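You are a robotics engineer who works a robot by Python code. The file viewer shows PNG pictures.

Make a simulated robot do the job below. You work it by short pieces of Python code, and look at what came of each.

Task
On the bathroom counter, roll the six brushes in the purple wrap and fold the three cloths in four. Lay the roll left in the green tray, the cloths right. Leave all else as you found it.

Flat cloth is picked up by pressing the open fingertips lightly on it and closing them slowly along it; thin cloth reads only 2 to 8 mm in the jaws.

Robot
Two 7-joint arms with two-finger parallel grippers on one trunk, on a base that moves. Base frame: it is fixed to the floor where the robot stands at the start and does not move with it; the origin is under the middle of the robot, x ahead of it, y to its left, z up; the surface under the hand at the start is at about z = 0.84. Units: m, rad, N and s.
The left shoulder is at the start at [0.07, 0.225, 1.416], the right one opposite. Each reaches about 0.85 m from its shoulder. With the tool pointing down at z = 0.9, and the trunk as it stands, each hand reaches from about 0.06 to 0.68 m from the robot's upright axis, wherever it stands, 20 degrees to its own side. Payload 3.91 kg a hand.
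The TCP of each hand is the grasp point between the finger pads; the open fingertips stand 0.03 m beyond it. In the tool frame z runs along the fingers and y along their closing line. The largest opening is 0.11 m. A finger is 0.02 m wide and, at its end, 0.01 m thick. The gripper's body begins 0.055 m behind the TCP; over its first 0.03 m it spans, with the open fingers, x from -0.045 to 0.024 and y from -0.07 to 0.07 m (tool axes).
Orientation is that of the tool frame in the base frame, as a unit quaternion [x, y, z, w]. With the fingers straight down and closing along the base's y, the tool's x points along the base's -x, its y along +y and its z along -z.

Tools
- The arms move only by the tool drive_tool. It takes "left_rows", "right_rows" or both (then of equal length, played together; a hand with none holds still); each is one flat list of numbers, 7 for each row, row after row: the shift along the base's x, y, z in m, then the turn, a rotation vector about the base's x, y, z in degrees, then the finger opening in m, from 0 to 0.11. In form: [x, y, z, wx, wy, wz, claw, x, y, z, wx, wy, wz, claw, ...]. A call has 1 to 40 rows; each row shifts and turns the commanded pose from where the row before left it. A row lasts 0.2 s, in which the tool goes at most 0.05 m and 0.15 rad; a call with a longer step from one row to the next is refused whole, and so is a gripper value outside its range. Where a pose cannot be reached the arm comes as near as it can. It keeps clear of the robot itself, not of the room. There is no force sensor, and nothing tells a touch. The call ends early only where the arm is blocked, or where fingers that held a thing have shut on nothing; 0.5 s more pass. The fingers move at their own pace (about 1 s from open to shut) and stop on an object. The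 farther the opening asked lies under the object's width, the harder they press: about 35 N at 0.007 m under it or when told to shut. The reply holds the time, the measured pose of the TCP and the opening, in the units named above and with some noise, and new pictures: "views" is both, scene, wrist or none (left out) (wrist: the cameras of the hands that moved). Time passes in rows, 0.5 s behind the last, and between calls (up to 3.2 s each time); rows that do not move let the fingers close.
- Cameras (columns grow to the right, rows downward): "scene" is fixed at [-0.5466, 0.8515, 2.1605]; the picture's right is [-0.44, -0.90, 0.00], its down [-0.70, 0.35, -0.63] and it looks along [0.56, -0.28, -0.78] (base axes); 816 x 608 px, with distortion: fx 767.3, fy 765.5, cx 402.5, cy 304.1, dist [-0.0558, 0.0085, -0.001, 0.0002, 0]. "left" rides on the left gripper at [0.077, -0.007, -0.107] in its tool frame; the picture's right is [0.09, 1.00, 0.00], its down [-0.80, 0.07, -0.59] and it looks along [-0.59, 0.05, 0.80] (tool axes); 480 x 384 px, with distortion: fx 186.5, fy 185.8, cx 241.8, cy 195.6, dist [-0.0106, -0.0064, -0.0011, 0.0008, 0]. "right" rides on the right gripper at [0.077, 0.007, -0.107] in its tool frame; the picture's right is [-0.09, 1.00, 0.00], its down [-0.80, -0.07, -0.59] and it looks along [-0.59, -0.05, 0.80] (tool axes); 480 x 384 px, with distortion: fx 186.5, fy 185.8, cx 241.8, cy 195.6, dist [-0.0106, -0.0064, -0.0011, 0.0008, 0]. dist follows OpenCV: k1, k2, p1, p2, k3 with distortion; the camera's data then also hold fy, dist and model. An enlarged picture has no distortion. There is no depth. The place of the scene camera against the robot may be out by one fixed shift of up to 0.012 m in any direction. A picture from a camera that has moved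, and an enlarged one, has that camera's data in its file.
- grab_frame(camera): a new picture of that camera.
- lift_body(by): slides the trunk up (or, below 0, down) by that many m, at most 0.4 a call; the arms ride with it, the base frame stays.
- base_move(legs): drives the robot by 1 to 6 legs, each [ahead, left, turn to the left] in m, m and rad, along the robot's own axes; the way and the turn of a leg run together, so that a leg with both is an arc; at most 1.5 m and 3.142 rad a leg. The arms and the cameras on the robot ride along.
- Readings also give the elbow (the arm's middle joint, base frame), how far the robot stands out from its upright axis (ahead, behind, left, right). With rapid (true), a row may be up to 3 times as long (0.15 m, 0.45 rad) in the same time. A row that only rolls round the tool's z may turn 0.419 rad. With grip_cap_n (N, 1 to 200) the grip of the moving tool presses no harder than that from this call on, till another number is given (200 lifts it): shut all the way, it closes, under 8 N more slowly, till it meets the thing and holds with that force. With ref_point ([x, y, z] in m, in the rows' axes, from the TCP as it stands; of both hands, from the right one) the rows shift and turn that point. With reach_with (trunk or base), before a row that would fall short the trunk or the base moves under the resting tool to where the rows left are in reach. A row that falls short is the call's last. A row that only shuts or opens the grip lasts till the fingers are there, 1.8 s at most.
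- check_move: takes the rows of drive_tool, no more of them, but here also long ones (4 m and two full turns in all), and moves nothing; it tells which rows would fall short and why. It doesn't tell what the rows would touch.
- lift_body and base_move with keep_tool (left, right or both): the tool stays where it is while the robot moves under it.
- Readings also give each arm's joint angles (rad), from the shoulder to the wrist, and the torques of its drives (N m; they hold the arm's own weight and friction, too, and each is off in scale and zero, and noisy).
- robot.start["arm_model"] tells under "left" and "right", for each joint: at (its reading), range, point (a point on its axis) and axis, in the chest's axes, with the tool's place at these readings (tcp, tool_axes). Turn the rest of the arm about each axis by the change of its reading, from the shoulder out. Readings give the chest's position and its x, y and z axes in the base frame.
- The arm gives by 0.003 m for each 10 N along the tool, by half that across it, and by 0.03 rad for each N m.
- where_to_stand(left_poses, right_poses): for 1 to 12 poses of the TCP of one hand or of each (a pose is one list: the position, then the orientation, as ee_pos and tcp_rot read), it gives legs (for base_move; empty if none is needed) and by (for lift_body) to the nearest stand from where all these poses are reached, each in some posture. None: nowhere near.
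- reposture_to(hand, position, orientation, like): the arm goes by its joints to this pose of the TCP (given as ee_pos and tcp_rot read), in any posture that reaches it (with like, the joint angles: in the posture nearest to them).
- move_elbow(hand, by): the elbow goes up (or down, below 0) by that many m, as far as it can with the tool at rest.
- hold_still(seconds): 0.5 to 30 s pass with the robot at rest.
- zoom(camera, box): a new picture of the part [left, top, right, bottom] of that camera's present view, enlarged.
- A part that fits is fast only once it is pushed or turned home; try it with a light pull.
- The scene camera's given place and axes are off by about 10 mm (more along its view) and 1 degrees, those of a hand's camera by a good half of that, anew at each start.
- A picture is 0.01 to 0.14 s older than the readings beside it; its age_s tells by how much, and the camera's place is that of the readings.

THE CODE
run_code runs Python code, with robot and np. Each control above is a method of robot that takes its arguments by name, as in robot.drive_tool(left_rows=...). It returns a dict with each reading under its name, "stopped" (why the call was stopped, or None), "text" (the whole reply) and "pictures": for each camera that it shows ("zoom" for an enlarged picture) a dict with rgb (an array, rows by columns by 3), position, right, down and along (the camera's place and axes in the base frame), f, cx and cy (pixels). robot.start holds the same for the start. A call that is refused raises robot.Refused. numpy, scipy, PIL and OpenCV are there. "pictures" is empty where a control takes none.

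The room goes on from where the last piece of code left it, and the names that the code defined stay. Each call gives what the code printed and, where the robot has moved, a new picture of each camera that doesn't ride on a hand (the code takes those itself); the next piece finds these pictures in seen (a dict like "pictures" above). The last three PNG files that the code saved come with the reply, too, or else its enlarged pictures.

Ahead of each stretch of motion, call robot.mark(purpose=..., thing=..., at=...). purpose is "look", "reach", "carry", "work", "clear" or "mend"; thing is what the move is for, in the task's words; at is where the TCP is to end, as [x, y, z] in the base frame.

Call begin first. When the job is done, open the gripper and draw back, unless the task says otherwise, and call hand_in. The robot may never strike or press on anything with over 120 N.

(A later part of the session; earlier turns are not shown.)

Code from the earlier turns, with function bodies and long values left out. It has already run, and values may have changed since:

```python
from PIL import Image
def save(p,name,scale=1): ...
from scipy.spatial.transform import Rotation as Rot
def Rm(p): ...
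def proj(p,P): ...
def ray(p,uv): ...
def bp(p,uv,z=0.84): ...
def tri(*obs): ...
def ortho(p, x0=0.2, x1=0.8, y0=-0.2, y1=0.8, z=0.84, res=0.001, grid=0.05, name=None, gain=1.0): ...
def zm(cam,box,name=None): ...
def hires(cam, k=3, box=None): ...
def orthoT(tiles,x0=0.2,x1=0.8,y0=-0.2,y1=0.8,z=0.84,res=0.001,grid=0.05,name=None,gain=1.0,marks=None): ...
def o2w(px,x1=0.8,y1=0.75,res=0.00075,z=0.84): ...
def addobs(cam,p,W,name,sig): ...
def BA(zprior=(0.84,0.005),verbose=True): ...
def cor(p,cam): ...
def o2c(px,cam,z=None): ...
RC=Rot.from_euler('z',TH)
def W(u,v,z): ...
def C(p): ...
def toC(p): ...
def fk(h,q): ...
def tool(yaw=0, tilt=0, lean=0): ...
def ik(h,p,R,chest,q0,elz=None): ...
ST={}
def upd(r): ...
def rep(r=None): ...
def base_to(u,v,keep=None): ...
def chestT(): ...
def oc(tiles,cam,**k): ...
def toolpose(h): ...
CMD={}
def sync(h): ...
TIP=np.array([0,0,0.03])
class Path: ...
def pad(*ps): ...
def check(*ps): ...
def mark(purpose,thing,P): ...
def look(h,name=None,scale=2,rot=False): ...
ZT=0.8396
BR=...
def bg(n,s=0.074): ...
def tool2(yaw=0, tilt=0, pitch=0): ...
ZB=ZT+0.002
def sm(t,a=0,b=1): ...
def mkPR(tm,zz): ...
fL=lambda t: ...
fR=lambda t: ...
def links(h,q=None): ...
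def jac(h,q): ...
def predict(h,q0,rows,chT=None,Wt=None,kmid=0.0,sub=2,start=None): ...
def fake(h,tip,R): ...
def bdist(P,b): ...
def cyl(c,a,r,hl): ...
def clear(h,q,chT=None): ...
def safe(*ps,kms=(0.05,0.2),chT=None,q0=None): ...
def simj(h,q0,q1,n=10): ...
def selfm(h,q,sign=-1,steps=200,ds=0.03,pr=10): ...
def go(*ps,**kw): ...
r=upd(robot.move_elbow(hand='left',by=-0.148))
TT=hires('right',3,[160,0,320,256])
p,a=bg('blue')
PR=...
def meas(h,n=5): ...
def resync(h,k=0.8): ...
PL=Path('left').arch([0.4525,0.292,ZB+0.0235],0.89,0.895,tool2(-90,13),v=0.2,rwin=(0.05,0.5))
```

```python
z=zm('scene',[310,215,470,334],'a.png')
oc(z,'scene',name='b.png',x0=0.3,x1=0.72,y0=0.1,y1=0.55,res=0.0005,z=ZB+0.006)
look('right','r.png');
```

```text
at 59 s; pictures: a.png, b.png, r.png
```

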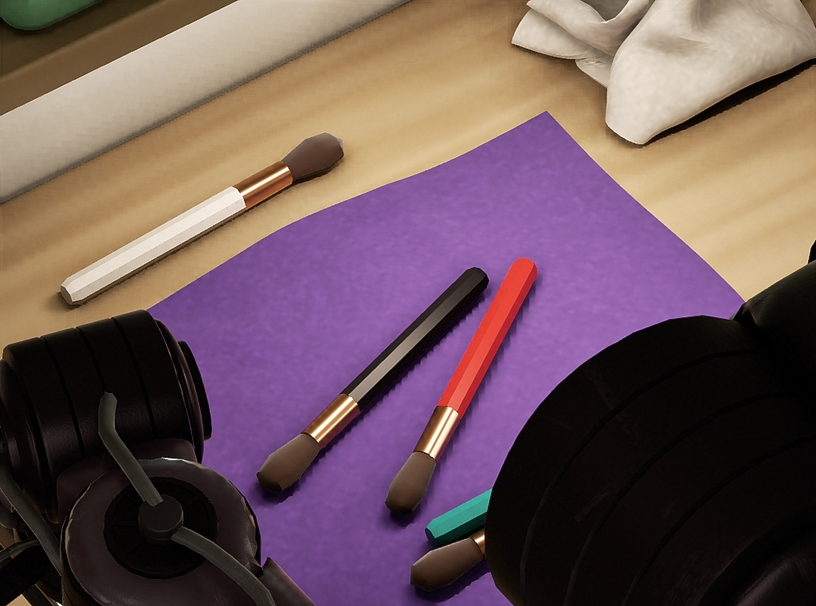

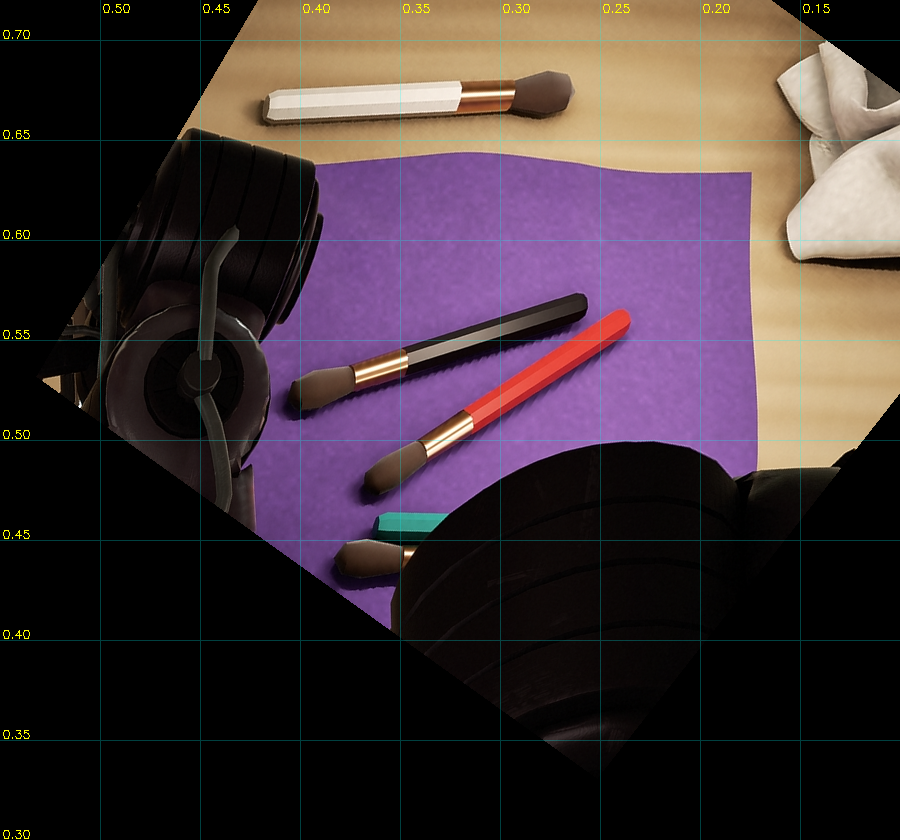

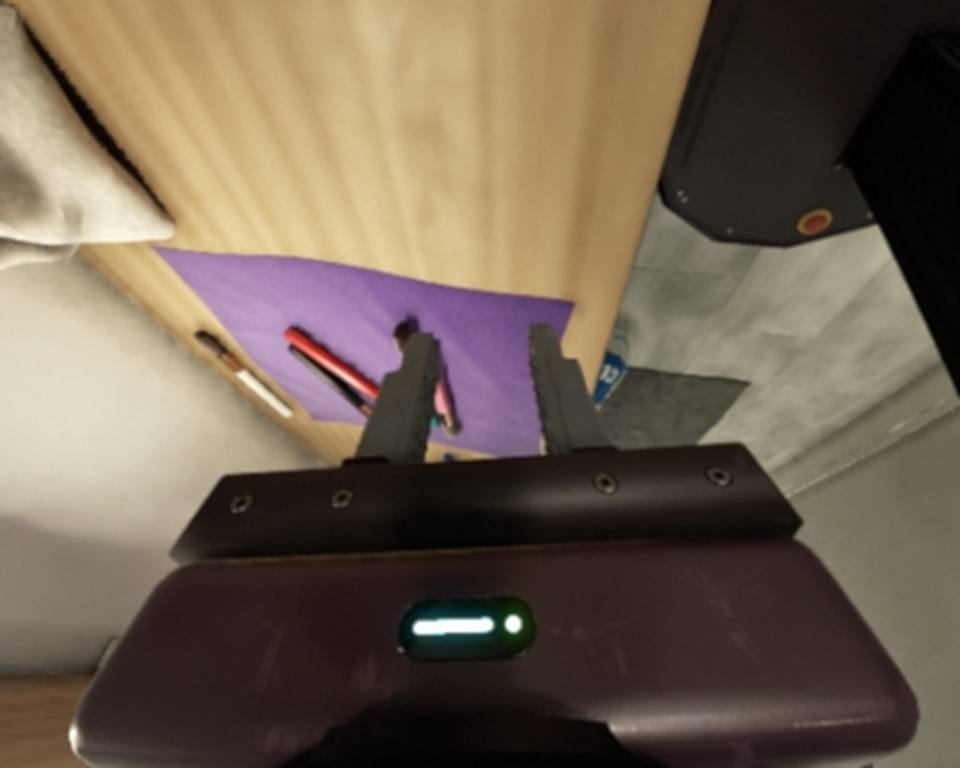

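```python
i0=oc(zm('scene',[310,215,470,334]),'scene',x0=0.4,x1=0.66,y0=0.15,y1=0.45,res=0.0005,z=ZB+0.006)
r=upd(robot.hold_still(seconds=2)); print(ST['clock'])
i1=oc(zm('scene',[310,215,470,334]),'scene',x0=0.4,x1=0.66,y0=0.15,y1=0.45,res=0.0005,z=ZB+0.006)
Image.fromarray(np.hstack([i0,i1])).save('a.png')
zm('right',[100,130,280,274],'b.png');
```

```text
61.3
at 61 s; pictures: scene, a.png, b.png
```

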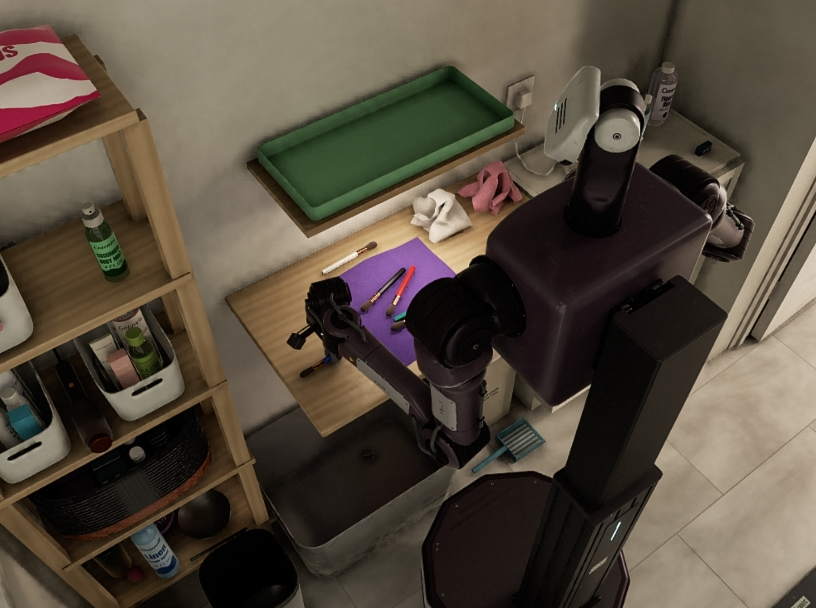

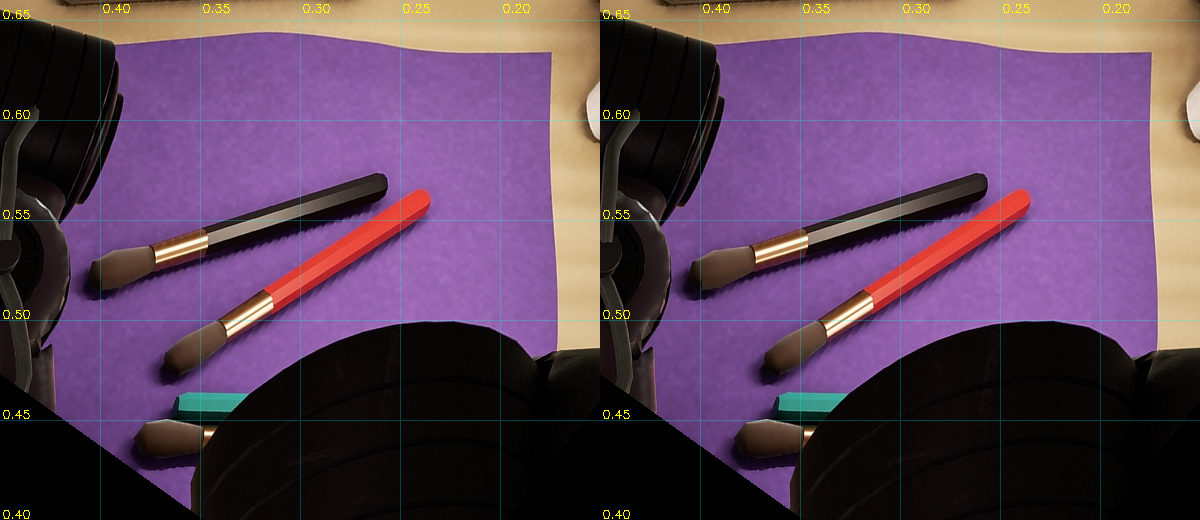

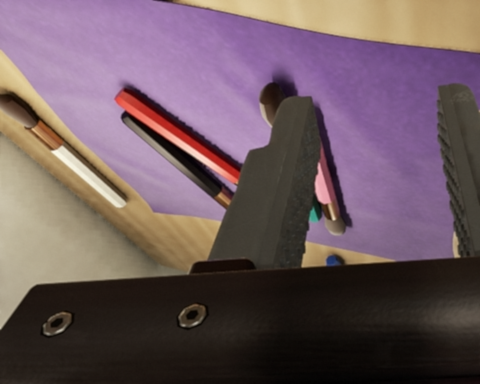

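```python
ch,Rc=chestT(); q0=np.array(ST['right_joint angles'])
Rb=tool2(110,22); tipb=np.array([0.44,0.24,0.895])
for elz in (1.0,1.03):
    q1,e1,e2,pts=ik('right',tipb-Rb.apply(TIP),Rb,ch,np.array([0.1,0.0,-0.5,1.7,0,-1.4,-1.2]),elz); print(q1,e1,e2,pts[3])
q1,e1,e2,pts=ik('right',tipb-Rb.apply(TIP),Rb,ch,np.array([0.1,0.1,-0.5,1.7,0,-1.4,-1.2]),None); print(q1,e1,e2,pts[3])
simj('right',q0,q1)
def nearby(h,tip,R,q,chT=None):
    P=fake(h,tip,R); return P
a=124
P=fake('right',tipb,Rb).bez([[0.515,0.30,0.885],[0.52,0.30,0.87],[0.52,0.30,ZB+0.003]],tool2(a,6),v=0.12); safe(P,q0=q1)
```

```text
[ 0.06593672  0.29126631 -0.69183404  1.97084135 -0.41430002 -1.54433655 -0.76548449] 7.720235943249453e-07 0.0007892775247084443 [ 0.12372896 -0.02013626  1.03564982]
[ 0.07394011  0.32304317 -0.77591662  1.9817844  -0.08319453 -1.54122868 -1.01032221] 2.3281923921057555e-07 0.0002318800645096254 [ 0.1247524  -0.02816918  1.03792734]
[ 0.07882793  0.32860486 -0.79852442  1.98224865  0.00055069 -1.54110124 -1.07192451] 1.0009122969649332e-07 6.078016263341742e-05 [ 0.1258044  -0.02947474  1.03843497]
0.0 tip [0.371 0.147 0.907] z [ 0.26  0.35 -0.9 ] el [ 0.09 -0.16  1.11] j5 [0.32 0.01 1.15] clear 0.119 ('body', 'counter')
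0.1 tip [0.395 0.162 0.907] z [ 0.34  0.34 -0.87] el [ 0.09 -0.15  1.1 ] j5 [0.32 0.02 1.13] clear 0.109 ('body', 'counter')
0.2 tip [0.416 0.175 0.908] z [ 0.41  0.32 -0.85] el [ 0.09 -0.13  1.09] j5 [0.32 0.03 1.12] clear 0.104 ('body', 'counter')
0.3 tip [0.433 0.185 0.909] z [ 0.46  0.29 -0.84] el [ 0.1  -0.12  1.08] j5 [0.32 0.05 1.11] clear 0.101 ('body', 'counter')
0.4 tip [0.447 0.193 0.909] z [ 0.49  0.25 -0.83] el [ 0.1  -0.11  1.07] j5 [0.32 0.07 1.11] clear 0.099 ('body', 'counter')
0.5 tip [0.456 0.2   0.908] z [ 0.51  0.2  -0.83] el [ 0.1  -0.1   1.06] j5 [0.32 0.08 1.1 ] clear 0.099 ('body', 'counter')
0.6 tip [0.461 0.206 0.906] z [ 0.51  0.15 -0.84] el [ 0.11 -0.08  1.06] j5 [0.32 0.1  1.09] clear 0.099 ('body', 'shelf')
0.7 tip [0.462 0.212 0.903] z [ 0.5   0.11 -0.86] el [ 0.11 -0.07  1.05] j5 [0.32 0.12 1.09] clear 0.097 ('j6', 'shelf')
0.8 tip [0.458 0.219 0.9  ] z [ 0.47  0.06 -0.88] el [ 0.11 -0.06  1.05] j5 [0.32 0.14 1.09] clear 0.092 ('j6', 'shelf')
0.9 tip [0.45  0.228 0.897] z [ 0.43  0.03 -0.9 ] el [ 0.12 -0.04  1.04] j5 [0.31 0.16 1.08] clear 0.089 ('j6', 'shelf')
1.0 tip [0.439 0.238 0.894] z [ 0.37 -0.   -0.93] el [ 0.12 -0.03  1.04] j5 [0.31 0.18 1.08] clear 0.087 ('j6', 'shelf')
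right km 0.05 min clear 0.016 ('j6', 'shelf') row 5 / 7 end q [ 0.33 -0.13 -0.53  1.32 -0.25 -1.58 -1.38] min j6 -1.58 max|j5| 0.25
right km 0.2 min clear 0.016 ('j6', 'shelf') row 5 / 7 end q [ 0.34 -0.13 -0.51  1.31 -0.37 -1.57 -1.28] min j6 -1.58 max|j5| 0.37
at 61 s; pictures: none, as the robot has not moved
```

```python
CAMB=np.array([[x,y,z] for x in (0.06,0.08,0.10) for y in (-0.027,0,0.027) for z in (-0.092,-0.135)])
def camfore(h,q):
    a,b,pts,ax=fk(h,q); X=CAMB@b.T+a; S=np.vstack([pts[3]+(pts[4]-pts[3])*np.linspace(0,1,30)[:,None],pts[4]+(pts[5]-pts[4])*np.linspace(0,1,8)[:,None]])
    return np.linalg.norm(X[:,None]-S[None],axis=2).min()
print(camfore('right',[-0.187,0.033,-0.316,2.035,-0.094,-1.847,0.489]),camfore('right',[-0.22,-0.02,-0.15,1.93,-0.34,-1.72,0.5]),camfore('right',[-0.3,-0.1,0.24,1.98,-0.62,-1.22,0.07]),camfore('left',[0.07,-0.08,0.07,1.61,0.03,-1.24,-0.23]))
def evalp(h,q0,rows,chT,km=0.1):
    Q=predict(h,q0,rows,kmid=km,chT=chT); ch,Rc=chT; err=0
    for q,(pt,R,g) in zip(Q,rows):
        a,b,_,_=fk(h,q); err=max(err,np.linalg.norm(Rc@a+ch-(pt-R.apply(TIP))),0.1*Rot.from_matrix(Rc@b@R.as_matrix().T).magnitude())
    cl=[clear(h,q,chT) for q in Q]; cs=[c for c in cl if c[2]!='counter'] or cl; c=min(cs)
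    return Q,'err %.3f clr %.3f %s cam %.3f j6 %.2f..%.2f |j5| %.2f'%(err,c[0],c[1],min(camfore(h,q) for q in Q),min(q[5] for q in Q),max(q[5] for q in Q),max(abs(q[4]) for q in Q))
SG={'left':1,'right':-1}
def HR(h,tilt=0,pitch=0): return tool2(-90*SG[h],tilt,pitch)
def seed(h): return np.array([0.1,0.0,-0.4,1.6,0,-1.4,-1.2])
for zc in (1.33,1.42):
  chT=(np.array([0.021,0.283,zc]),np.eye(3))
  for name,u0,seq in (('toward wall',0.38,[-40,25,-40,25]),('toward me',0.515,[65,5,65,0])):
    for pit in (0,15):
      for h in ('left','right'):
        v=0.303+SG[h]*(0.06 if pit==0 else 0.05); tip=np.array([u0,v,0.846]); R0_=HR(h,0,pit)
        q,e1,e2,pts=ik(h,tip-R0_.apply(TIP),R0_,chT[0],seed(h))
        P=fake(h,tip,R0_)
        for t in seq: P.line([u0 if name=='toward wall' else u0-0.02,v,0.86],HR(h,t,pit))
        Q,s=evalp(h,q,P.rows,chT); print(zc,name,pit,h,s,np.round(q,1),np.round(Q[-1],1))
```

```text
0.033805853232610386 0.043881437139785075 0.07254508115880319 0.0724714772145609
1.33 toward wall 0 left err 0.585 clr -0.035 fore cam 0.024 j6 -2.01..0.72 |j5| 1.47 [-0.2  0.1 -0.5  1.9  0.  -1.7 -1.1] [ 1.2  0.5 -2.   2.  -1.1 -1.   1.4]
1.33 toward wall 0 right err 0.565 clr -0.040 j7 cam 0.052 j6 -2.01..0.82 |j5| 1.46 [-0.1  0.1 -0.6  1.8  0.1 -1.7 -1. ] [-1.2  2.6  0.8  2.2 -1.  -0.8  2. ]
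1.33 toward wall 15 left err 0.417 clr -0.033 fore cam 0.058 j6 -2.01..0.77 |j5| 1.47 [-0.3 -0.2 -0.1  1.9 -0.1 -1.6 -1.5] [ 2.  -0.4  2.6  2.4  0.5 -0.9  1.9]
1.33 toward wall 15 right err 1.018 clr 0.048 j6 cam 0.023 j6 -2.01..-1.13 |j5| 1.47 [-0.3 -0.2 -0.3  1.9 -0.  -1.6 -1.3] [-0.3  0.3 -0.6  2.1  0.  -1.1 -0.9]
1.33 toward me 0 left err 0.000 clr 0.027 j6 cam 0.054 j6 -1.75..-0.64 |j5| 1.22 [ 0.2 -0.1 -0.3  1.4 -0.  -1.7 -1.2] [ 0.2 -0.1 -0.2  1.5 -0.4 -1.7 -0.9]
1.33 toward me 0 right err 0.000 clr 0.027 j6 cam 0.053 j6 -1.73..-0.89 |j5| 1.36 [ 0.3 -0.1 -0.4  1.4  0.  -1.7 -1.2] [ 0.2 -0.1 -0.3  1.5 -0.4 -1.7 -0.9]
1.33 toward me 15 left err 0.217 clr 0.037 j6 cam 0.034 j6 -1.91..-0.20 |j5| 1.41 [ 0.2 -0.3  0.   1.5 -0.1 -1.6 -1.5] [ 0.2 -0.4  0.3  1.5 -1.1 -1.7 -0.7]
1.33 toward me 15 right err 0.000 clr 0.035 j6 cam 0.047 j6 -1.69..-0.27 |j5| 1.30 [ 0.2 -0.3 -0.1  1.4 -0.1 -1.6 -1.4] [ 0.3 -0.3  0.2  1.4 -1.3 -1.7 -0.4]
1.42 toward wall 0 left err 0.000 clr 0.050 j6 cam 0.054 j6 -1.98..-1.10 |j5| 0.38 [-0.2  0.1 -0.4  1.6  0.  -1.5 -1.2] [-0.   0.5 -1.   1.8  0.4 -1.1 -0.8]
1.42 toward wall 0 right err 0.000 clr 0.049 j6 cam 0.049 j6 -1.94..-1.20 |j5| 0.37 [-0.1  0.  -0.6  1.6  0.1 -1.5 -1.1] [ 0.2  0.5 -1.3  1.8  0.2 -1.2 -0.4]
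1.42 toward wall 15 left err 0.000 clr 0.049 j6 cam 0.049 j6 -1.97..-0.84 |j5| 0.78 [-0.3 -0.2 -0.   1.7 -0.2 -1.4 -1.4] [-0.4  0.3 -0.5  1.9 -0.1 -0.8 -0.9]
1.42 toward wall 15 right err 0.000 clr 0.049 j6 cam 0.048 j6 -1.92..-0.89 |j5| 0.71 [-0.2 -0.2 -0.2  1.6 -0.1 -1.4 -1.3] [-0.2  0.4 -0.8  1.8 -0.  -0.9 -0.8]
1.42 toward me 0 left err 0.000 clr 0.018 j5 cam 0.064 j6 -1.47..-0.31 |j5| 1.02 [ 0.2 -0.1 -0.3  1.2 -0.  -1.4 -1.2] [ 0.2 -0.  -0.3  1.3 -0.6 -1.5 -0.7]
1.42 toward me 0 right err 0.000 clr 0.019 j5 cam 0.065 j6 -1.46..-0.44 |j5| 1.09 [ 0.3 -0.1 -0.4  1.1  0.  -1.4 -1.2] [ 0.3 -0.1 -0.4  1.2 -0.4 -1.5 -0.8]
1.42 toward me 15 left err 0.000 clr 0.000 j5 cam 0.075 j6 -1.34..0.03 |j5| 1.21 [ 0.2 -0.2  0.1  1.2 -0.2 -1.4 -1.4] [ 0.4  0.2 -0.4  1.1 -1.2 -1.  -0.1]
1.42 toward me 15 right err 0.000 clr 0.008 j5 cam 0.074 j6 -1.31..-0.02 |j5| 1.09 [ 0.2 -0.2 -0.1  1.1 -0.2 -1.4 -1.3] [ 0.4  0.  -0.3  1.1 -1.1 -1.1 -0.2]
at 61 s; pictures: none, as the robot has not moved
```

```python
def safe(*ps,kms=(0.03,0.2),chT=None,q0=None):
    for P in ps:
        for km in kms:
            Q,s=evalp(P.h,ST[P.h+'_joint angles'] if q0 is None else q0,P.rows,chT or chestT(),km); print(P.h,len(Q),'rows',s,'end',np.round(Q[-1],2))
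    return Q
PL=Path('left').arch([0.414,0.298,ZB+0.004],0.875,0.875,tool2(-90,8),v=0.2,rwin=(0.05,0.5))
PL=Path('left').bez([[0.455,0.52,0.875],[0.414,0.48,0.875],[0.414,0.298,0.875],[0.414,0.298,0.875],[0.414,0.298,ZB+0.004]],tool2(-90,8),v=0.2,rwin=(0.05,0.5))
safe(PL); check(PL)
mark('carry','blue brush',PL); go(PL)
zm('left',[120,60,360,252],'a.png');
```

```text
left 8 rows err 0.000 clr 0.053 j6 cam 0.052 j6 -1.69..-1.62 |j5| 0.43 end [-0.01  0.08 -0.59  1.79 -0.29 -1.62 -0.68]
left 8 rows err 0.000 clr 0.054 j6 cam 0.053 j6 -1.68..-1.62 |j5| 0.42 end [-0.01  0.09 -0.61  1.8  -0.21 -1.62 -0.74]
8 rows: every row is in reach
["left joints allow a turn about the tool's z of: [3.142, -4.887]"]
left tip [0.4142 0.2981 0.845 ] err mm [ 0.2  0.  -0.6] deg [ 0.1 -0.1  0.3] g 0.0125 el [0.1  0.52 1.03] q [-0.01  0.09 -0.6   1.8  -0.31 -1.62 -0.64]
rows 8 chest z 1.3253 clock 63.9 wall 7s 12:52
left clear 0.081 ('body', 'counter')
at 64 s; pictures: scene, a.png
```

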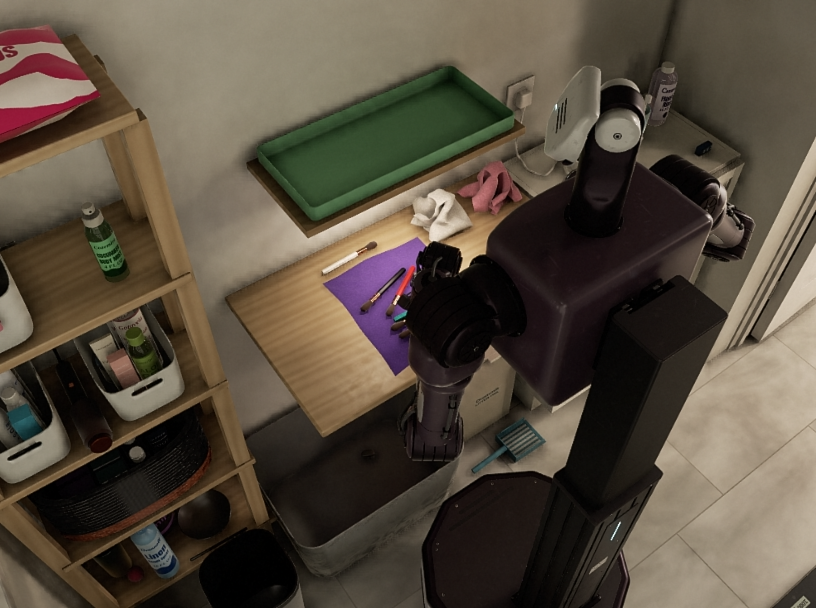

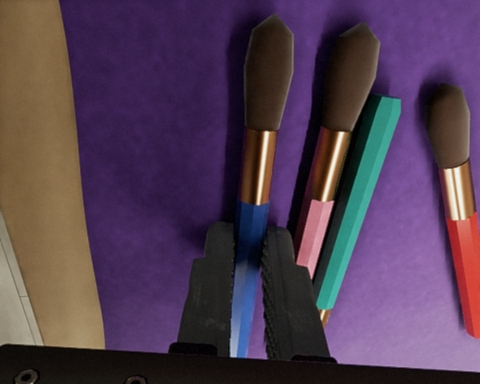

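```python
PL=Path('left').grip(0.018); mark('clear','blue brush',PL); go(PL,quiet=True)
TT=hires('left',3,[160,0,480,256]); oc(TT,'left',name='a.png',x0=0.38,x1=0.70,y0=0.18,y1=0.44,res=0.0004,z=ZB+0.006,grid=0.02)
TT=hires('right',3,[0,128,320,256]); oc(TT,'right',name='b.png',x0=0.38,x1=0.70,y0=0.16,y1=0.44,res=0.0004,z=ZB+0.006,grid=0.02);
```

```text
["left joints allow a turn about the tool's z of: [3.142, -4.887]"]
at 65 s; pictures: scene, a.png, b.png
```

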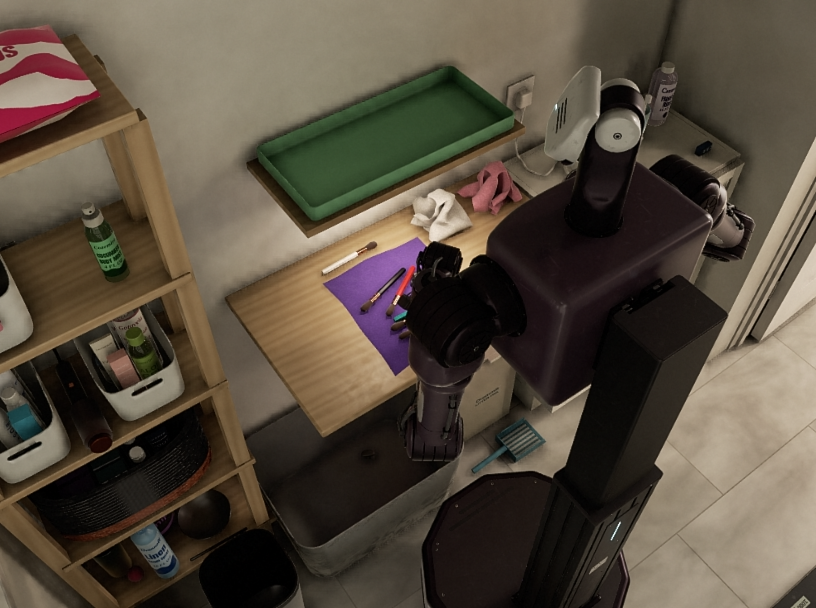

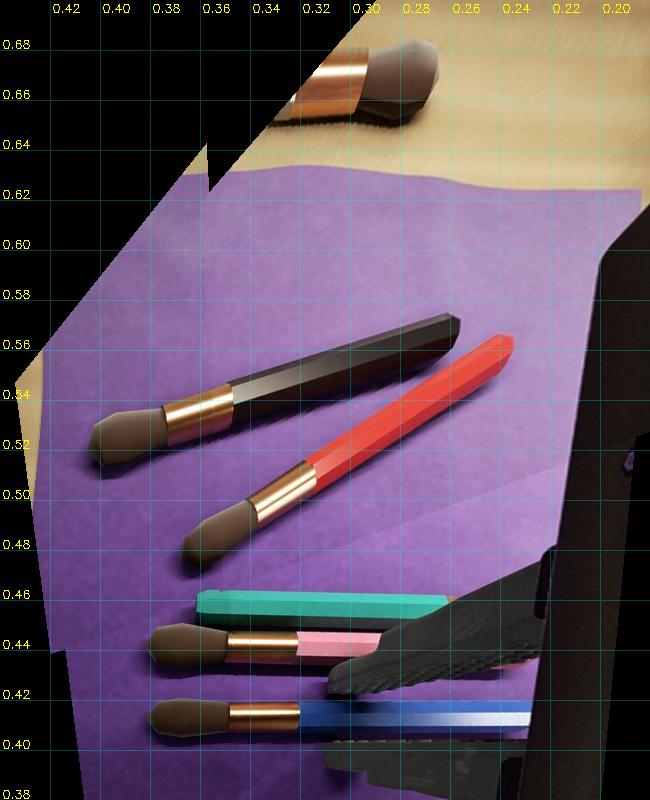

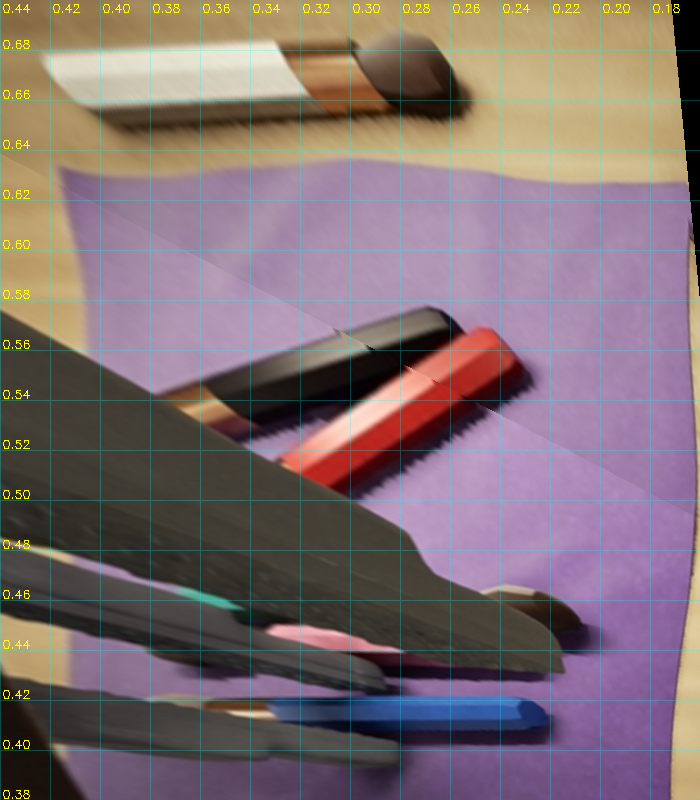

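```python
BR['red']=((0.561,0.2355),(0.4765,0.3655)); BR['black']=((0.567,0.2565),(0.520,0.404))
p,a=bg('red',0.079); print(p,a)
PL=Path('left').arch([p[0],p[1],ZB+0.0042],0.875,0.875,tool2(a-180,5,15),0.025,v=0.15,rwin=(0.1,0.7),gwin=(0.3,0.6))
Q=safe(PL); check(PL)
P2=fake('left',PL.p,PL.R).arch([0.481,0.305,ZB+0.005],0.86,0.86,tool2(-90,10,15),v=0.12,rwin=(0.1,0.8)); Q=safe(P2,q0=Q[-1])
p2,a2=bg('black',0.076)
P3=fake('left',P2.p,P2.R).arch([p2[0],p2[1],ZB+0.0042],0.87,0.87,tool2(a2-180,8,12),v=0.12,rwin=(0.1,0.8)); Q=safe(P3,q0=Q[-1])
P4=fake('left',P3.p,P3.R).arch([0.507,0.303,ZB+0.005],0.86,0.86,tool2(-90,12,12),v=0.12,rwin=(0.1,0.8)); Q=safe(P4,q0=Q[-1])
```

```text
[0.51794592 0.30173705] 123.02386755579667
left 8 rows err 0.000 clr 0.037 j6 cam 0.052 j6 -1.66..-1.41 |j5| 0.32 end [ 0.05 -0.15 -0.25  1.6  -0.16 -1.41 -0.59]
left 8 rows err 0.000 clr 0.037 j6 cam 0.052 j6 -1.66..-1.41 |j5| 0.31 end [ 0.05 -0.15 -0.25  1.6  -0.19 -1.41 -0.57]
8 rows: every row is in reach
left 7 rows err 0.000 clr 0.046 j6 cam 0.064 j6 -1.49..-1.43 |j5| 0.55 end [-0.02 -0.18 -0.14  1.68 -0.54 -1.46 -0.93]
left 7 rows err 0.000 clr 0.046 j6 cam 0.064 j6 -1.48..-1.43 |j5| 0.61 end [-0.01 -0.18 -0.13  1.67 -0.61 -1.46 -0.86]
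left 6 rows err 0.000 clr 0.032 j6 cam 0.063 j6 -1.51..-1.43 |j5| 0.62 end [ 0.16 -0.14 -0.14  1.5  -0.43 -1.43 -0.69]
left 6 rows err 0.000 clr 0.032 j6 cam 0.063 j6 -1.51..-1.43 |j5| 0.62 end [ 0.16 -0.14 -0.13  1.5  -0.45 -1.43 -0.68]
left 5 rows err 0.000 clr 0.040 j6 cam 0.064 j6 -1.47..-1.42 |j5| 0.59 end [ 0.08 -0.1  -0.22  1.59 -0.58 -1.42 -0.78]
left 5 rows err 0.000 clr 0.039 j6 cam 0.064 j6 -1.46..-1.42 |j5| 0.61 end [ 0.09 -0.1  -0.22  1.59 -0.61 -1.42 -0.75]
at 65 s; pictures: scene
```

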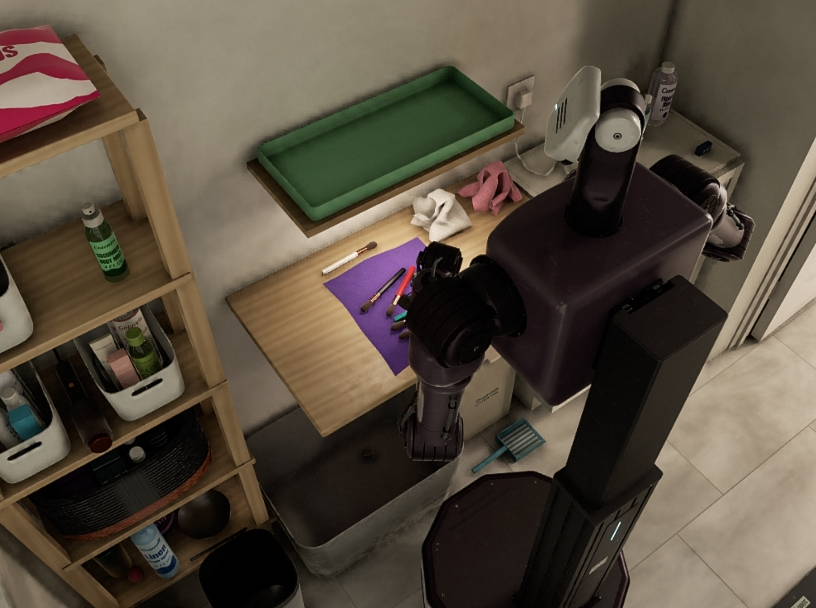

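```python
def hop(P,p,ztop,R=None,g=None,up=0.014,dn=0.014,v=0.15,rwin=(0.12,0.82),gwin=(0.3,0.65),**k):
    p0=P.p.copy(); p=np.array(p,float)
    a=p0+[0,0,up]; b=p+[0,0,dn]; a2=np.r_[a[:2],max(ztop,a[2])]; b2=np.r_[b[:2],max(ztop,b[2])]
    def f(t):
        if t<0.1: return p0+(a-p0)*t/0.1
        if t>0.9: return b+(p-b)*(t-0.9)/0.1
        s=(t-0.1)/0.8; return (1-s)**3*a+3*(1-s)**2*s*a2+3*(1-s)*s*s*b2+s**3*b
    return P.curve(f,R,g,v=v,rwin=rwin,gwin=gwin,**k)
Path.hop=hop
PL=Path('left').hop([p[0],p[1],ZB+0.0042],0.872,tool2(a-180,5,15),0.025,v=0.11)
print(np.round([r[0] for r in PL.rows],3)); safe(PL,kms=(0.1,))
mark('mend','red brush',PL); go(PL)
zm('left',[120,60,360,252],'a.png');
```

```text
[[0.414 0.298 0.854]
 [0.418 0.298 0.863]
 [0.434 0.299 0.867]
 [0.454 0.299 0.869]
 [0.473 0.3   0.869]
 [0.493 0.301 0.868]
 [0.511 0.301 0.865]
 [0.518 0.302 0.854]
 [0.518 0.302 0.846]]
left 9 rows err 0.000 clr 0.035 j6 cam 0.052 j6 -1.65..-1.41 |j5| 0.32 end [ 0.05 -0.15 -0.25  1.6  -0.18 -1.41 -0.58]
["left joints allow a turn about the tool's z of: [5.061, 0.0]"]
left tip [0.5182 0.302  0.8455] err mm [ 0.3  0.2 -0.3] deg [ 0.2 -0.1  0.1] g 0.0253 el [0.12 0.46 1.03] q [ 0.05 -0.14 -0.27  1.61 -0.16 -1.41 -0.57]
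rows 9 chest z 1.3254 clock 66.8 wall 5s 12:53
left clear 0.057 ('j6', 'shelf')
at 67 s; pictures: scene, a.png
```

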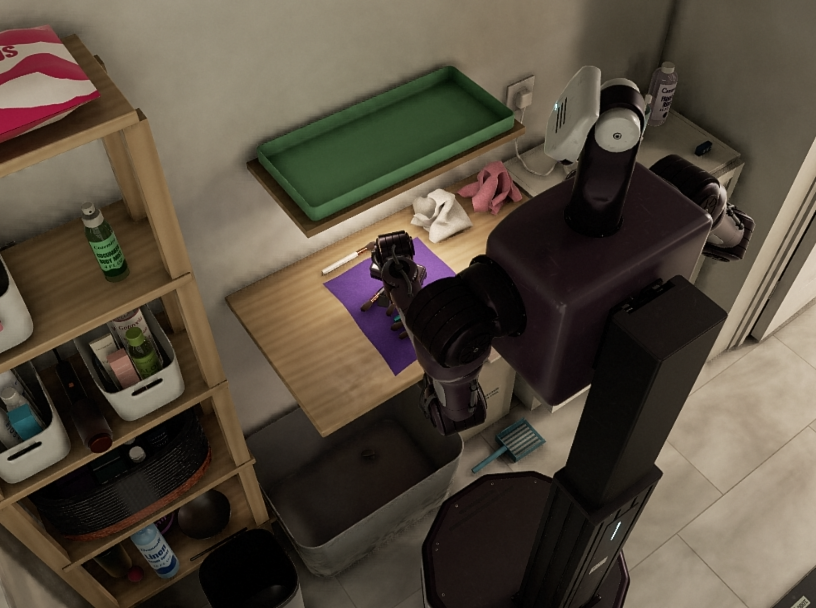

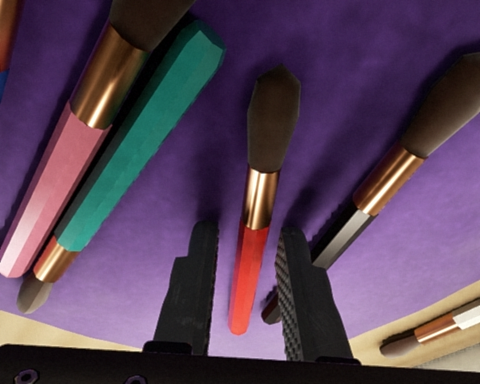

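```python
PL=Path('left').grip(0.0); mark('mend','red brush',PL); go(PL,quiet=True); print(ST['left_grip_width'])
PL=Path('left').hop([0.4815,0.305,ZB+0.0052],0.858,tool2(-90,9,15),up=0.006,dn=0.008,v=0.1); safe(PL,kms=(0.1,))
mark('mend','red brush',PL); go(PL)
PL=Path('left').grip(0.018); go(PL,quiet=True)
TT=hires('left',3,[160,0,480,256]); oc(TT,'left',name='a.png',x0=0.38,x1=0.70,y0=0.18,y1=0.44,res=0.0004,z=ZB+0.006,grid=0.02);
```

```text
["left joints allow a turn about the tool's z of: [5.061, 0.0]"]
0.0125
left 7 rows err 0.000 clr 0.049 j6 cam 0.064 j6 -1.50..-1.43 |j5| 0.57 end [-0.01 -0.2  -0.12  1.66 -0.56 -1.48 -0.92]
["left joints allow a turn about the tool's z of: [4.363, -0.349]"]
left tip [0.4817 0.306  0.8461] err mm [ 0.1  1.2 -0.7] deg [-0.4 -0.1 -0.1] g 0.0125 el [0.14 0.47 1.03] q [ 0.09 -0.13 -0.1   1.59 -1.09 -1.42 -0.39]
rows 7 chest z 1.3257 clock 71.0 wall 21s 12:54
left clear 0.050 ('j6', 'shelf')
["left joints allow a turn about the tool's z of: [4.363, -0.349]"]
at 72 s; pictures: scene, a.png
```

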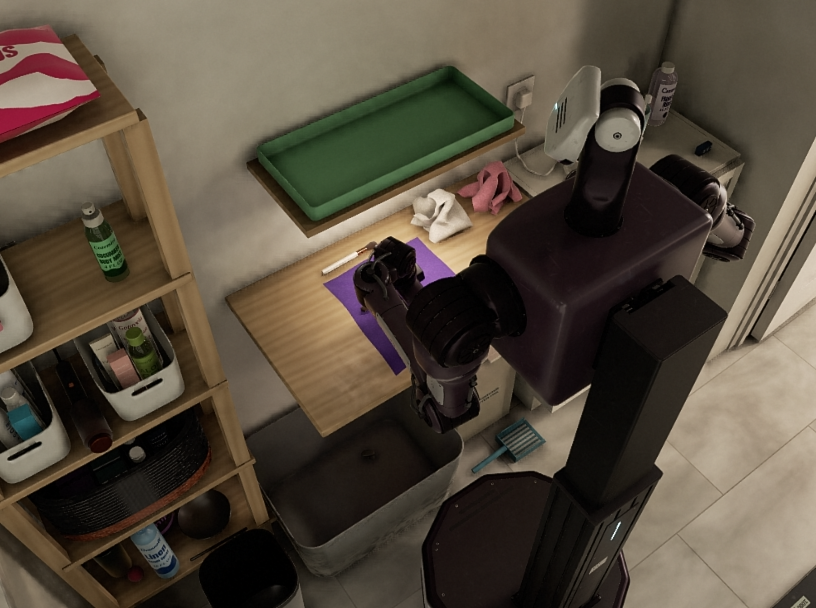

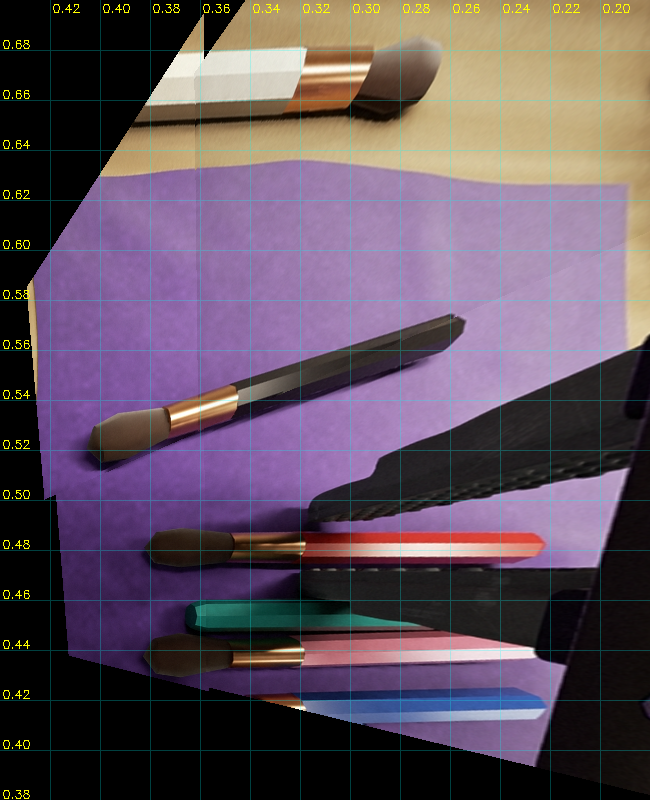

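```python
p2,a2=bg('black',0.076)
for tl,pt in ((8,0),(10,5),(8,12),(10,-5)):
    PL=Path('left').hop([p2[0],p2[1],ZB+0.004],0.864,tool2(a2-180,tl,pt),0.028,v=0.1); print(tl,pt); Q=safe(PL,kms=(0.1,))
    P4=fake('left',PL.p,PL.R).hop([0.508,0.303,ZB+0.005],0.856,tool2(-90,12,pt),up=0.006,dn=0.008,v=0.1); Q=safe(P4,q0=Q[-1],kms=(0.1,))
```

```text
8 0
left 7 rows err 0.000 clr 0.023 j5 cam 0.055 j6 -1.58..-1.47 |j5| 1.11 end [ 0.32 -0.04 -0.31  1.36 -0.7  -1.54 -0.24]
left 5 rows err 0.000 clr 0.028 j5 cam 0.056 j6 -1.56..-1.51 |j5| 0.76 end [ 0.24  0.02 -0.47  1.51 -0.73 -1.51 -0.37]
10 5
left 7 rows err 0.000 clr 0.026 j6 cam 0.060 j6 -1.50..-1.44 |j5| 1.11 end [ 0.27 -0.02 -0.28  1.43 -0.73 -1.44 -0.24]
left 5 rows err 0.000 clr 0.031 j6 cam 0.061 j6 -1.48..-1.45 |j5| 0.83 end [ 0.21  0.   -0.37  1.53 -0.81 -1.45 -0.39]
8 12
left 7 rows err 0.000 clr 0.032 j6 cam 0.060 j6 -1.49..-1.39 |j5| 1.11 end [ 0.23 -0.07 -0.14  1.44 -0.81 -1.39 -0.3 ]
left 5 rows err 0.000 clr 0.038 j6 cam 0.065 j6 -1.41..-1.37 |j5| 0.95 end [ 0.16 -0.04 -0.24  1.54 -0.92 -1.37 -0.41]
10 -5
left 7 rows err 0.000 clr 0.020 j5 cam 0.053 j6 -1.61..-1.47 |j5| 1.11 end [ 0.36 -0.01 -0.42  1.34 -0.65 -1.57 -0.19]
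left 5 rows err 0.000 clr 0.025 j5 cam 0.053 j6 -1.60..-1.57 |j5| 0.70 end [ 0.29  0.03 -0.55  1.47 -0.68 -1.57 -0.34]
at 72 s; pictures: none, as the robot has not moved
```

```python
PL=Path('left').hop([p2[0],p2[1],ZB+0.0042],0.864,tool2(a2-180,8,12),0.028,v=0.08); check(PL)
mark('mend','black brush',PL); go(PL)
zm('left',[120,60,360,252],'a.png')
P4=Path('left').hop([0.508,0.303,ZB+0.005],0.856,tool2(-90,12,12),up=0.006,dn=0.008,v=0.08); Q=safe(P4)
```

```text
8 rows: every row is in reach
["left joints allow a turn about the tool's z of: [4.712, -1.571]"]
left tip [0.5442 0.3297 0.8463] err mm [0.3 0.6 0.5] deg [0.3 0.1 0.1] g 0.0275 el [0.19 0.5  1.04] q [ 0.27 -0.03 -0.18  1.42 -0.98 -1.36 -0.09]
rows 8 chest z 1.3255 clock 74.1 wall 11s 12:55
left clear 0.039 ('j5', 'shelf')
left 6 rows err 0.000 clr 0.033 j5 cam 0.066 j6 -1.37..-1.31 |j5| 1.11 end [ 0.22  0.02 -0.29  1.5  -1.08 -1.31 -0.2 ]
left 6 rows err 0.000 clr 0.033 j5 cam 0.066 j6 -1.37..-1.31 |j5| 1.11 end [ 0.23  0.02 -0.29  1.5  -1.09 -1.31 -0.19]
at 74 s; pictures: scene, a.png
```

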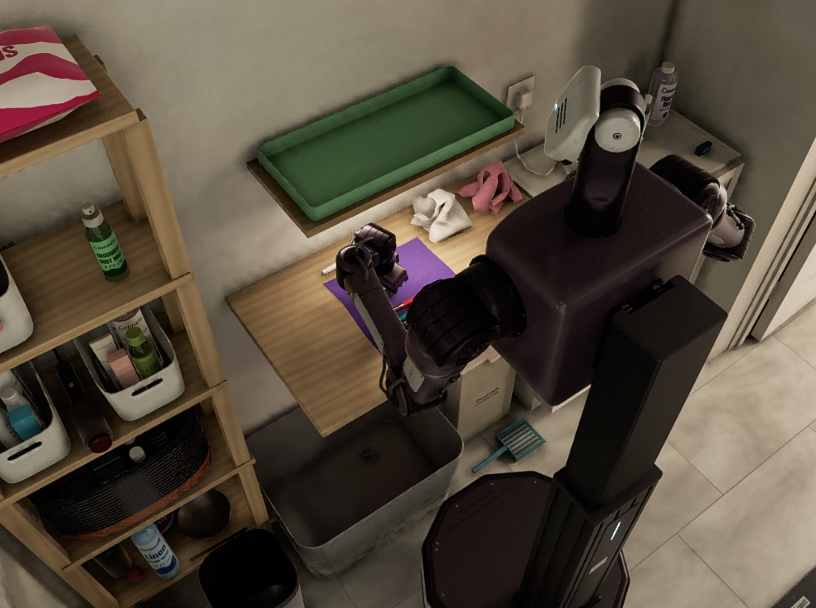

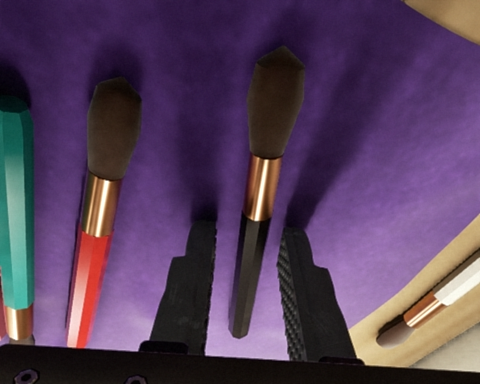

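```python
PL=Path('left').grip(0.0); mark('mend','black brush',PL); go(PL,quiet=True); print(ST['left_grip_width'])
PL=Path('left').hop([0.508,0.303,ZB+0.0055],0.856,tool2(-90,13,12),up=0.006,dn=0.008,v=0.08)
mark('mend','black brush',PL); go(PL)
PL=Path('left').grip(0.018); go(PL,quiet=True)
TT=hires('left',3,[160,0,480,256]); oc(TT,'left',name='a.png',x0=0.38,x1=0.72,y0=0.18,y1=0.44,res=0.0004,z=ZB+0.006,grid=0.02)
pw,aw=bg('white',0.074); print(pw,aw)
for dz in (0,-0.03,-0.06):
  chT=chestT(); chT=(chT[0]+[0,0,dz],chT[1])
  for tl,pt in ((14,0),(14,8),(14,15)):
    q0=predict('left',ST['left_joint angles'],[(CMD['left'][0]+CMD['left'][1].apply(TIP)-np.array([0,0,dz*k/4]),CMD['left'][1],0) for k in range(1,5)],kmid=0.1)[-1]
    fL=lambda t: tool2(-90+(aw+90)*t,13+17*sm(t,0.1,0.4)+(tl-30)*sm(t,0.65,0.92),12+(pt-12)*sm(t,0.1,0.6))
    PL=Path('left').hop([pw[0],pw[1],ZT+0.0055],0.868,fR=fL,g=0.028,v=0.12); print(dz,tl,pt,end=' '); safe(PL,kms=(0.1,),chT=chT,q0=q0)
```

```text
["left joints allow a turn about the tool's z of: [4.712, -1.571]"]
0.0125
["left joints allow a turn about the tool's z of: [4.363, -2.269]"]
left tip [0.5085 0.3036 0.847 ] err mm [ 0.5  0.7 -0.1] deg [-0.1  0.  -0. ] g 0.0125 el [0.17 0.51 1.04] q [ 0.21  0.04 -0.32  1.53 -1.06 -1.3  -0.2 ]
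rows 6 chest z 1.3254 clock 77.7 wall 8s 12:55
left clear 0.042 ('j5', 'shelf')
["left joints allow a turn about the tool's z of: [4.363, -2.269]"]
[0.67036017 0.34307633] -87.39743779750019
0 14 0 left 11 rows err 0.000 clr -0.002 fore cam 0.068 j6 -1.32..-1.11 |j5| 1.14 end [ 0.79  0.02 -0.54  0.76 -0.72 -1.14 -0.38]
0 14 8 left 11 rows err 0.000 clr -0.003 fore cam 0.068 j6 -1.32..-0.97 |j5| 1.14 end [ 0.79  0.07 -0.51  0.77 -0.86 -0.98 -0.31]
0 14 15 left 11 rows err 0.000 clr -0.004 fore cam 0.068 j6 -1.32..-0.81 |j5| 1.14 end [ 0.8   0.12 -0.52  0.75 -0.95 -0.81 -0.26]
-0.03 14 0 left 11 rows err 0.000 clr 0.004 j5 cam 0.060 j6 -1.50..-1.18 |j5| 1.27 end [ 0.78  0.01 -0.46  0.85 -0.81 -1.23 -0.34]
-0.03 14 8 left 11 rows err 0.000 clr 0.004 j5 cam 0.060 j6 -1.49..-1.04 |j5| 1.27 end [ 0.78  0.07 -0.43  0.85 -0.95 -1.07 -0.26]
-0.03 14 15 left 11 rows err 0.000 clr 0.003 j5 cam 0.060 j6 -1.49..-0.90 |j5| 1.27 end [ 0.8   0.12 -0.45  0.83 -1.04 -0.9  -0.21]
-0.06 14 0 left 11 rows err 0.000 clr 0.011 j5 cam 0.048 j6 -1.67..-1.27 |j5| 1.28 end [ 0.77 -0.01 -0.37  0.92 -0.87 -1.34 -0.33]
-0.06 14 8 left 11 rows err 0.000 clr 0.012 j5 cam 0.048 j6 -1.67..-1.13 |j5| 1.28 end [ 0.77  0.04 -0.32  0.92 -1.03 -1.19 -0.25]
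-0.06 14 15 left 11 rows err 0.000 clr 0.013 j5 cam 0.048 j6 -1.67..-1.00 |j5| 1.28 end [ 0.79  0.09 -0.34  0.9  -1.12 -1.01 -0.18]
at 79 s; pictures: scene, a.png
```

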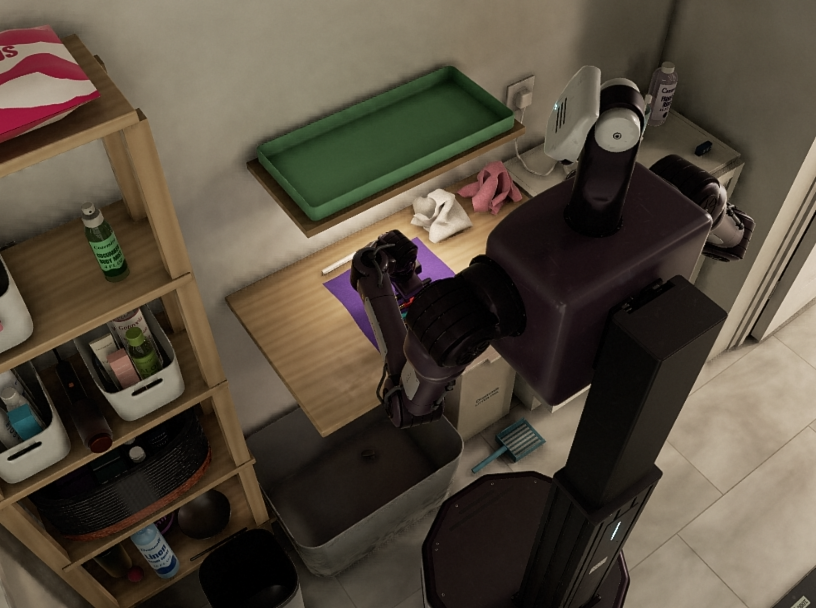

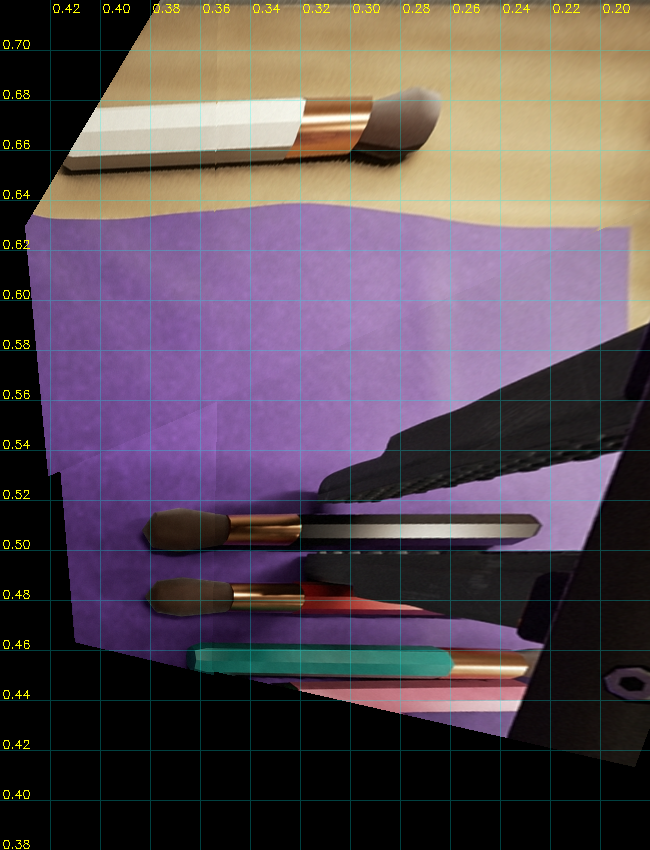

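```python
def trunk_pred(h,q,tip,R,dz,chT):
    return predict(h,q,[(np.array(tip)-np.array([0,0,dz*k/5]),R,0) for k in range(1,6)],kmid=0.1,chT=chT)[-1]
cT=chestT()
for pt in (0,-8):
  P1=Path('left'); P1.by([0,0,0.014],ease=(True,False),v=0.08).bez([P1.p+[0,0,0.012],[0.56,0.33,0.872],[0.60,0.343,0.868]],tool2(-89,35,pt),0.028,v=0.12,ease=(False,True))
  Q1=safe(P1,kms=(0.1,))
  for dz in (-0.06,-0.09,-0.12):
    q=trunk_pred('left',Q1[-1],P1.p,P1.R,dz,cT); c2=(cT[0]+[0,0,dz],cT[1])
    P2=fake('left',P1.p,P1.R).bez([[pw[0],pw[1],0.868],[pw[0],pw[1],0.862],[pw[0],pw[1],ZT+0.0055]],tool2(aw,15,pt),v=0.1,rwin=(0.3,0.9)); print(pt,dz,np.round(q,2),end=' '); Q2=safe(P2,kms=(0.1,),chT=c2,q0=q)
    fL=lambda t: tool2(aw+(-90-aw)*t,15+12*sm(t,0.05,0.3)-12*sm(t,0.6,0.9),pt)
    P3=fake('left',P2.p,P2.R).hop([0.535,0.306,ZB+0.006],0.858,fR=fL,up=0.006,dn=0.01,v=0.12); print('     back',end=' '); safe(P3,kms=(0.1,),chT=c2,q0=Q2[-1])
```

```text
left 8 rows err 0.000 clr 0.028 j6 cam 0.067 j6 -1.35..-1.11 |j5| 1.14 end [ 0.52  0.42 -0.95  1.54 -0.39 -1.11 -0.19]
0 -0.06 [ 0.47  0.37 -0.74  1.66 -0.58 -1.26 -0.19] left 7 rows err 0.000 clr 0.018 j5 cam 0.068 j6 -1.35..-1.20 |j5| 0.84 end [ 0.74 -0.   -0.37  0.96 -0.82 -1.34 -0.37]
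     back left 9 rows err 0.000 clr 0.021 j5 cam 0.048 j6 -1.67..-1.28 |j5| 0.84 end [ 0.28 -0.06 -0.35  1.58 -0.81 -1.64 -0.4 ]
0 -0.09 [ 0.44  0.3  -0.62  1.71 -0.68 -1.35 -0.21] left 7 rows err 0.000 clr 0.019 body cam 0.062 j6 -1.47..-1.28 |j5| 0.83 end [ 0.73 -0.05 -0.27  1.04 -0.82 -1.46 -0.44]
     back left 9 rows err 0.000 clr 0.024 body cam 0.042 j6 -1.76..-1.38 |j5| 0.81 end [ 0.27 -0.12 -0.32  1.64 -0.73 -1.73 -0.52]
0 -0.12 [ 0.41  0.22 -0.5   1.75 -0.76 -1.44 -0.26] left 7 rows err 0.000 clr 0.019 body cam 0.055 j6 -1.57..-1.37 |j5| 0.80 end [ 0.72 -0.1  -0.19  1.11 -0.78 -1.57 -0.53]
     back left 9 rows err 0.000 clr 0.024 body cam 0.038 j6 -1.84..-1.49 |j5| 0.77 end [ 0.28 -0.16 -0.31  1.7  -0.64 -1.81 -0.63]
left 8 rows err 0.000 clr 0.027 j6 cam 0.067 j6 -1.35..-1.26 |j5| 1.14 end [ 0.62  0.37 -1.07  1.48 -0.39 -1.26 -0.1 ]
-8 -0.06 [ 0.54  0.33 -0.85  1.61 -0.5  -1.41 -0.18] left 7 rows err 0.000 clr 0.017 body cam 0.063 j6 -1.45..-1.34 |j5| 0.64 end [ 0.77 -0.03 -0.48  0.93 -0.63 -1.44 -0.47]
     back left 9 rows err 0.000 clr 0.021 body cam 0.043 j6 -1.74..-1.39 |j5| 0.62 end [ 0.35 -0.   -0.54  1.54 -0.54 -1.71 -0.48]
-8 -0.09 [ 0.52  0.29 -0.75  1.67 -0.55 -1.49 -0.22] left 7 rows err 0.000 clr 0.017 body cam 0.057 j6 -1.55..-1.41 |j5| 0.62 end [ 0.75 -0.05 -0.41  1.01 -0.61 -1.54 -0.53]
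     back left 9 rows err 0.000 clr 0.021 body cam 0.038 j6 -1.82..-1.48 |j5| 0.60 end [ 0.35 -0.03 -0.52  1.61 -0.5  -1.79 -0.56]
-8 -0.12 [ 0.49  0.23 -0.66  1.71 -0.59 -1.57 -0.28] left 7 rows err 0.000 clr 0.017 body cam 0.052 j6 -1.63..-1.49 |j5| 0.59 end [ 0.75 -0.08 -0.35  1.08 -0.57 -1.63 -0.6 ]
     back left 9 rows err 0.000 clr 0.021 body cam 0.034 j6 -1.90..-1.57 |j5| 0.57 end [ 0.36 -0.06 -0.5   1.66 -0.44 -1.87 -0.63]
at 79 s; pictures: none, as the robot has not moved
```

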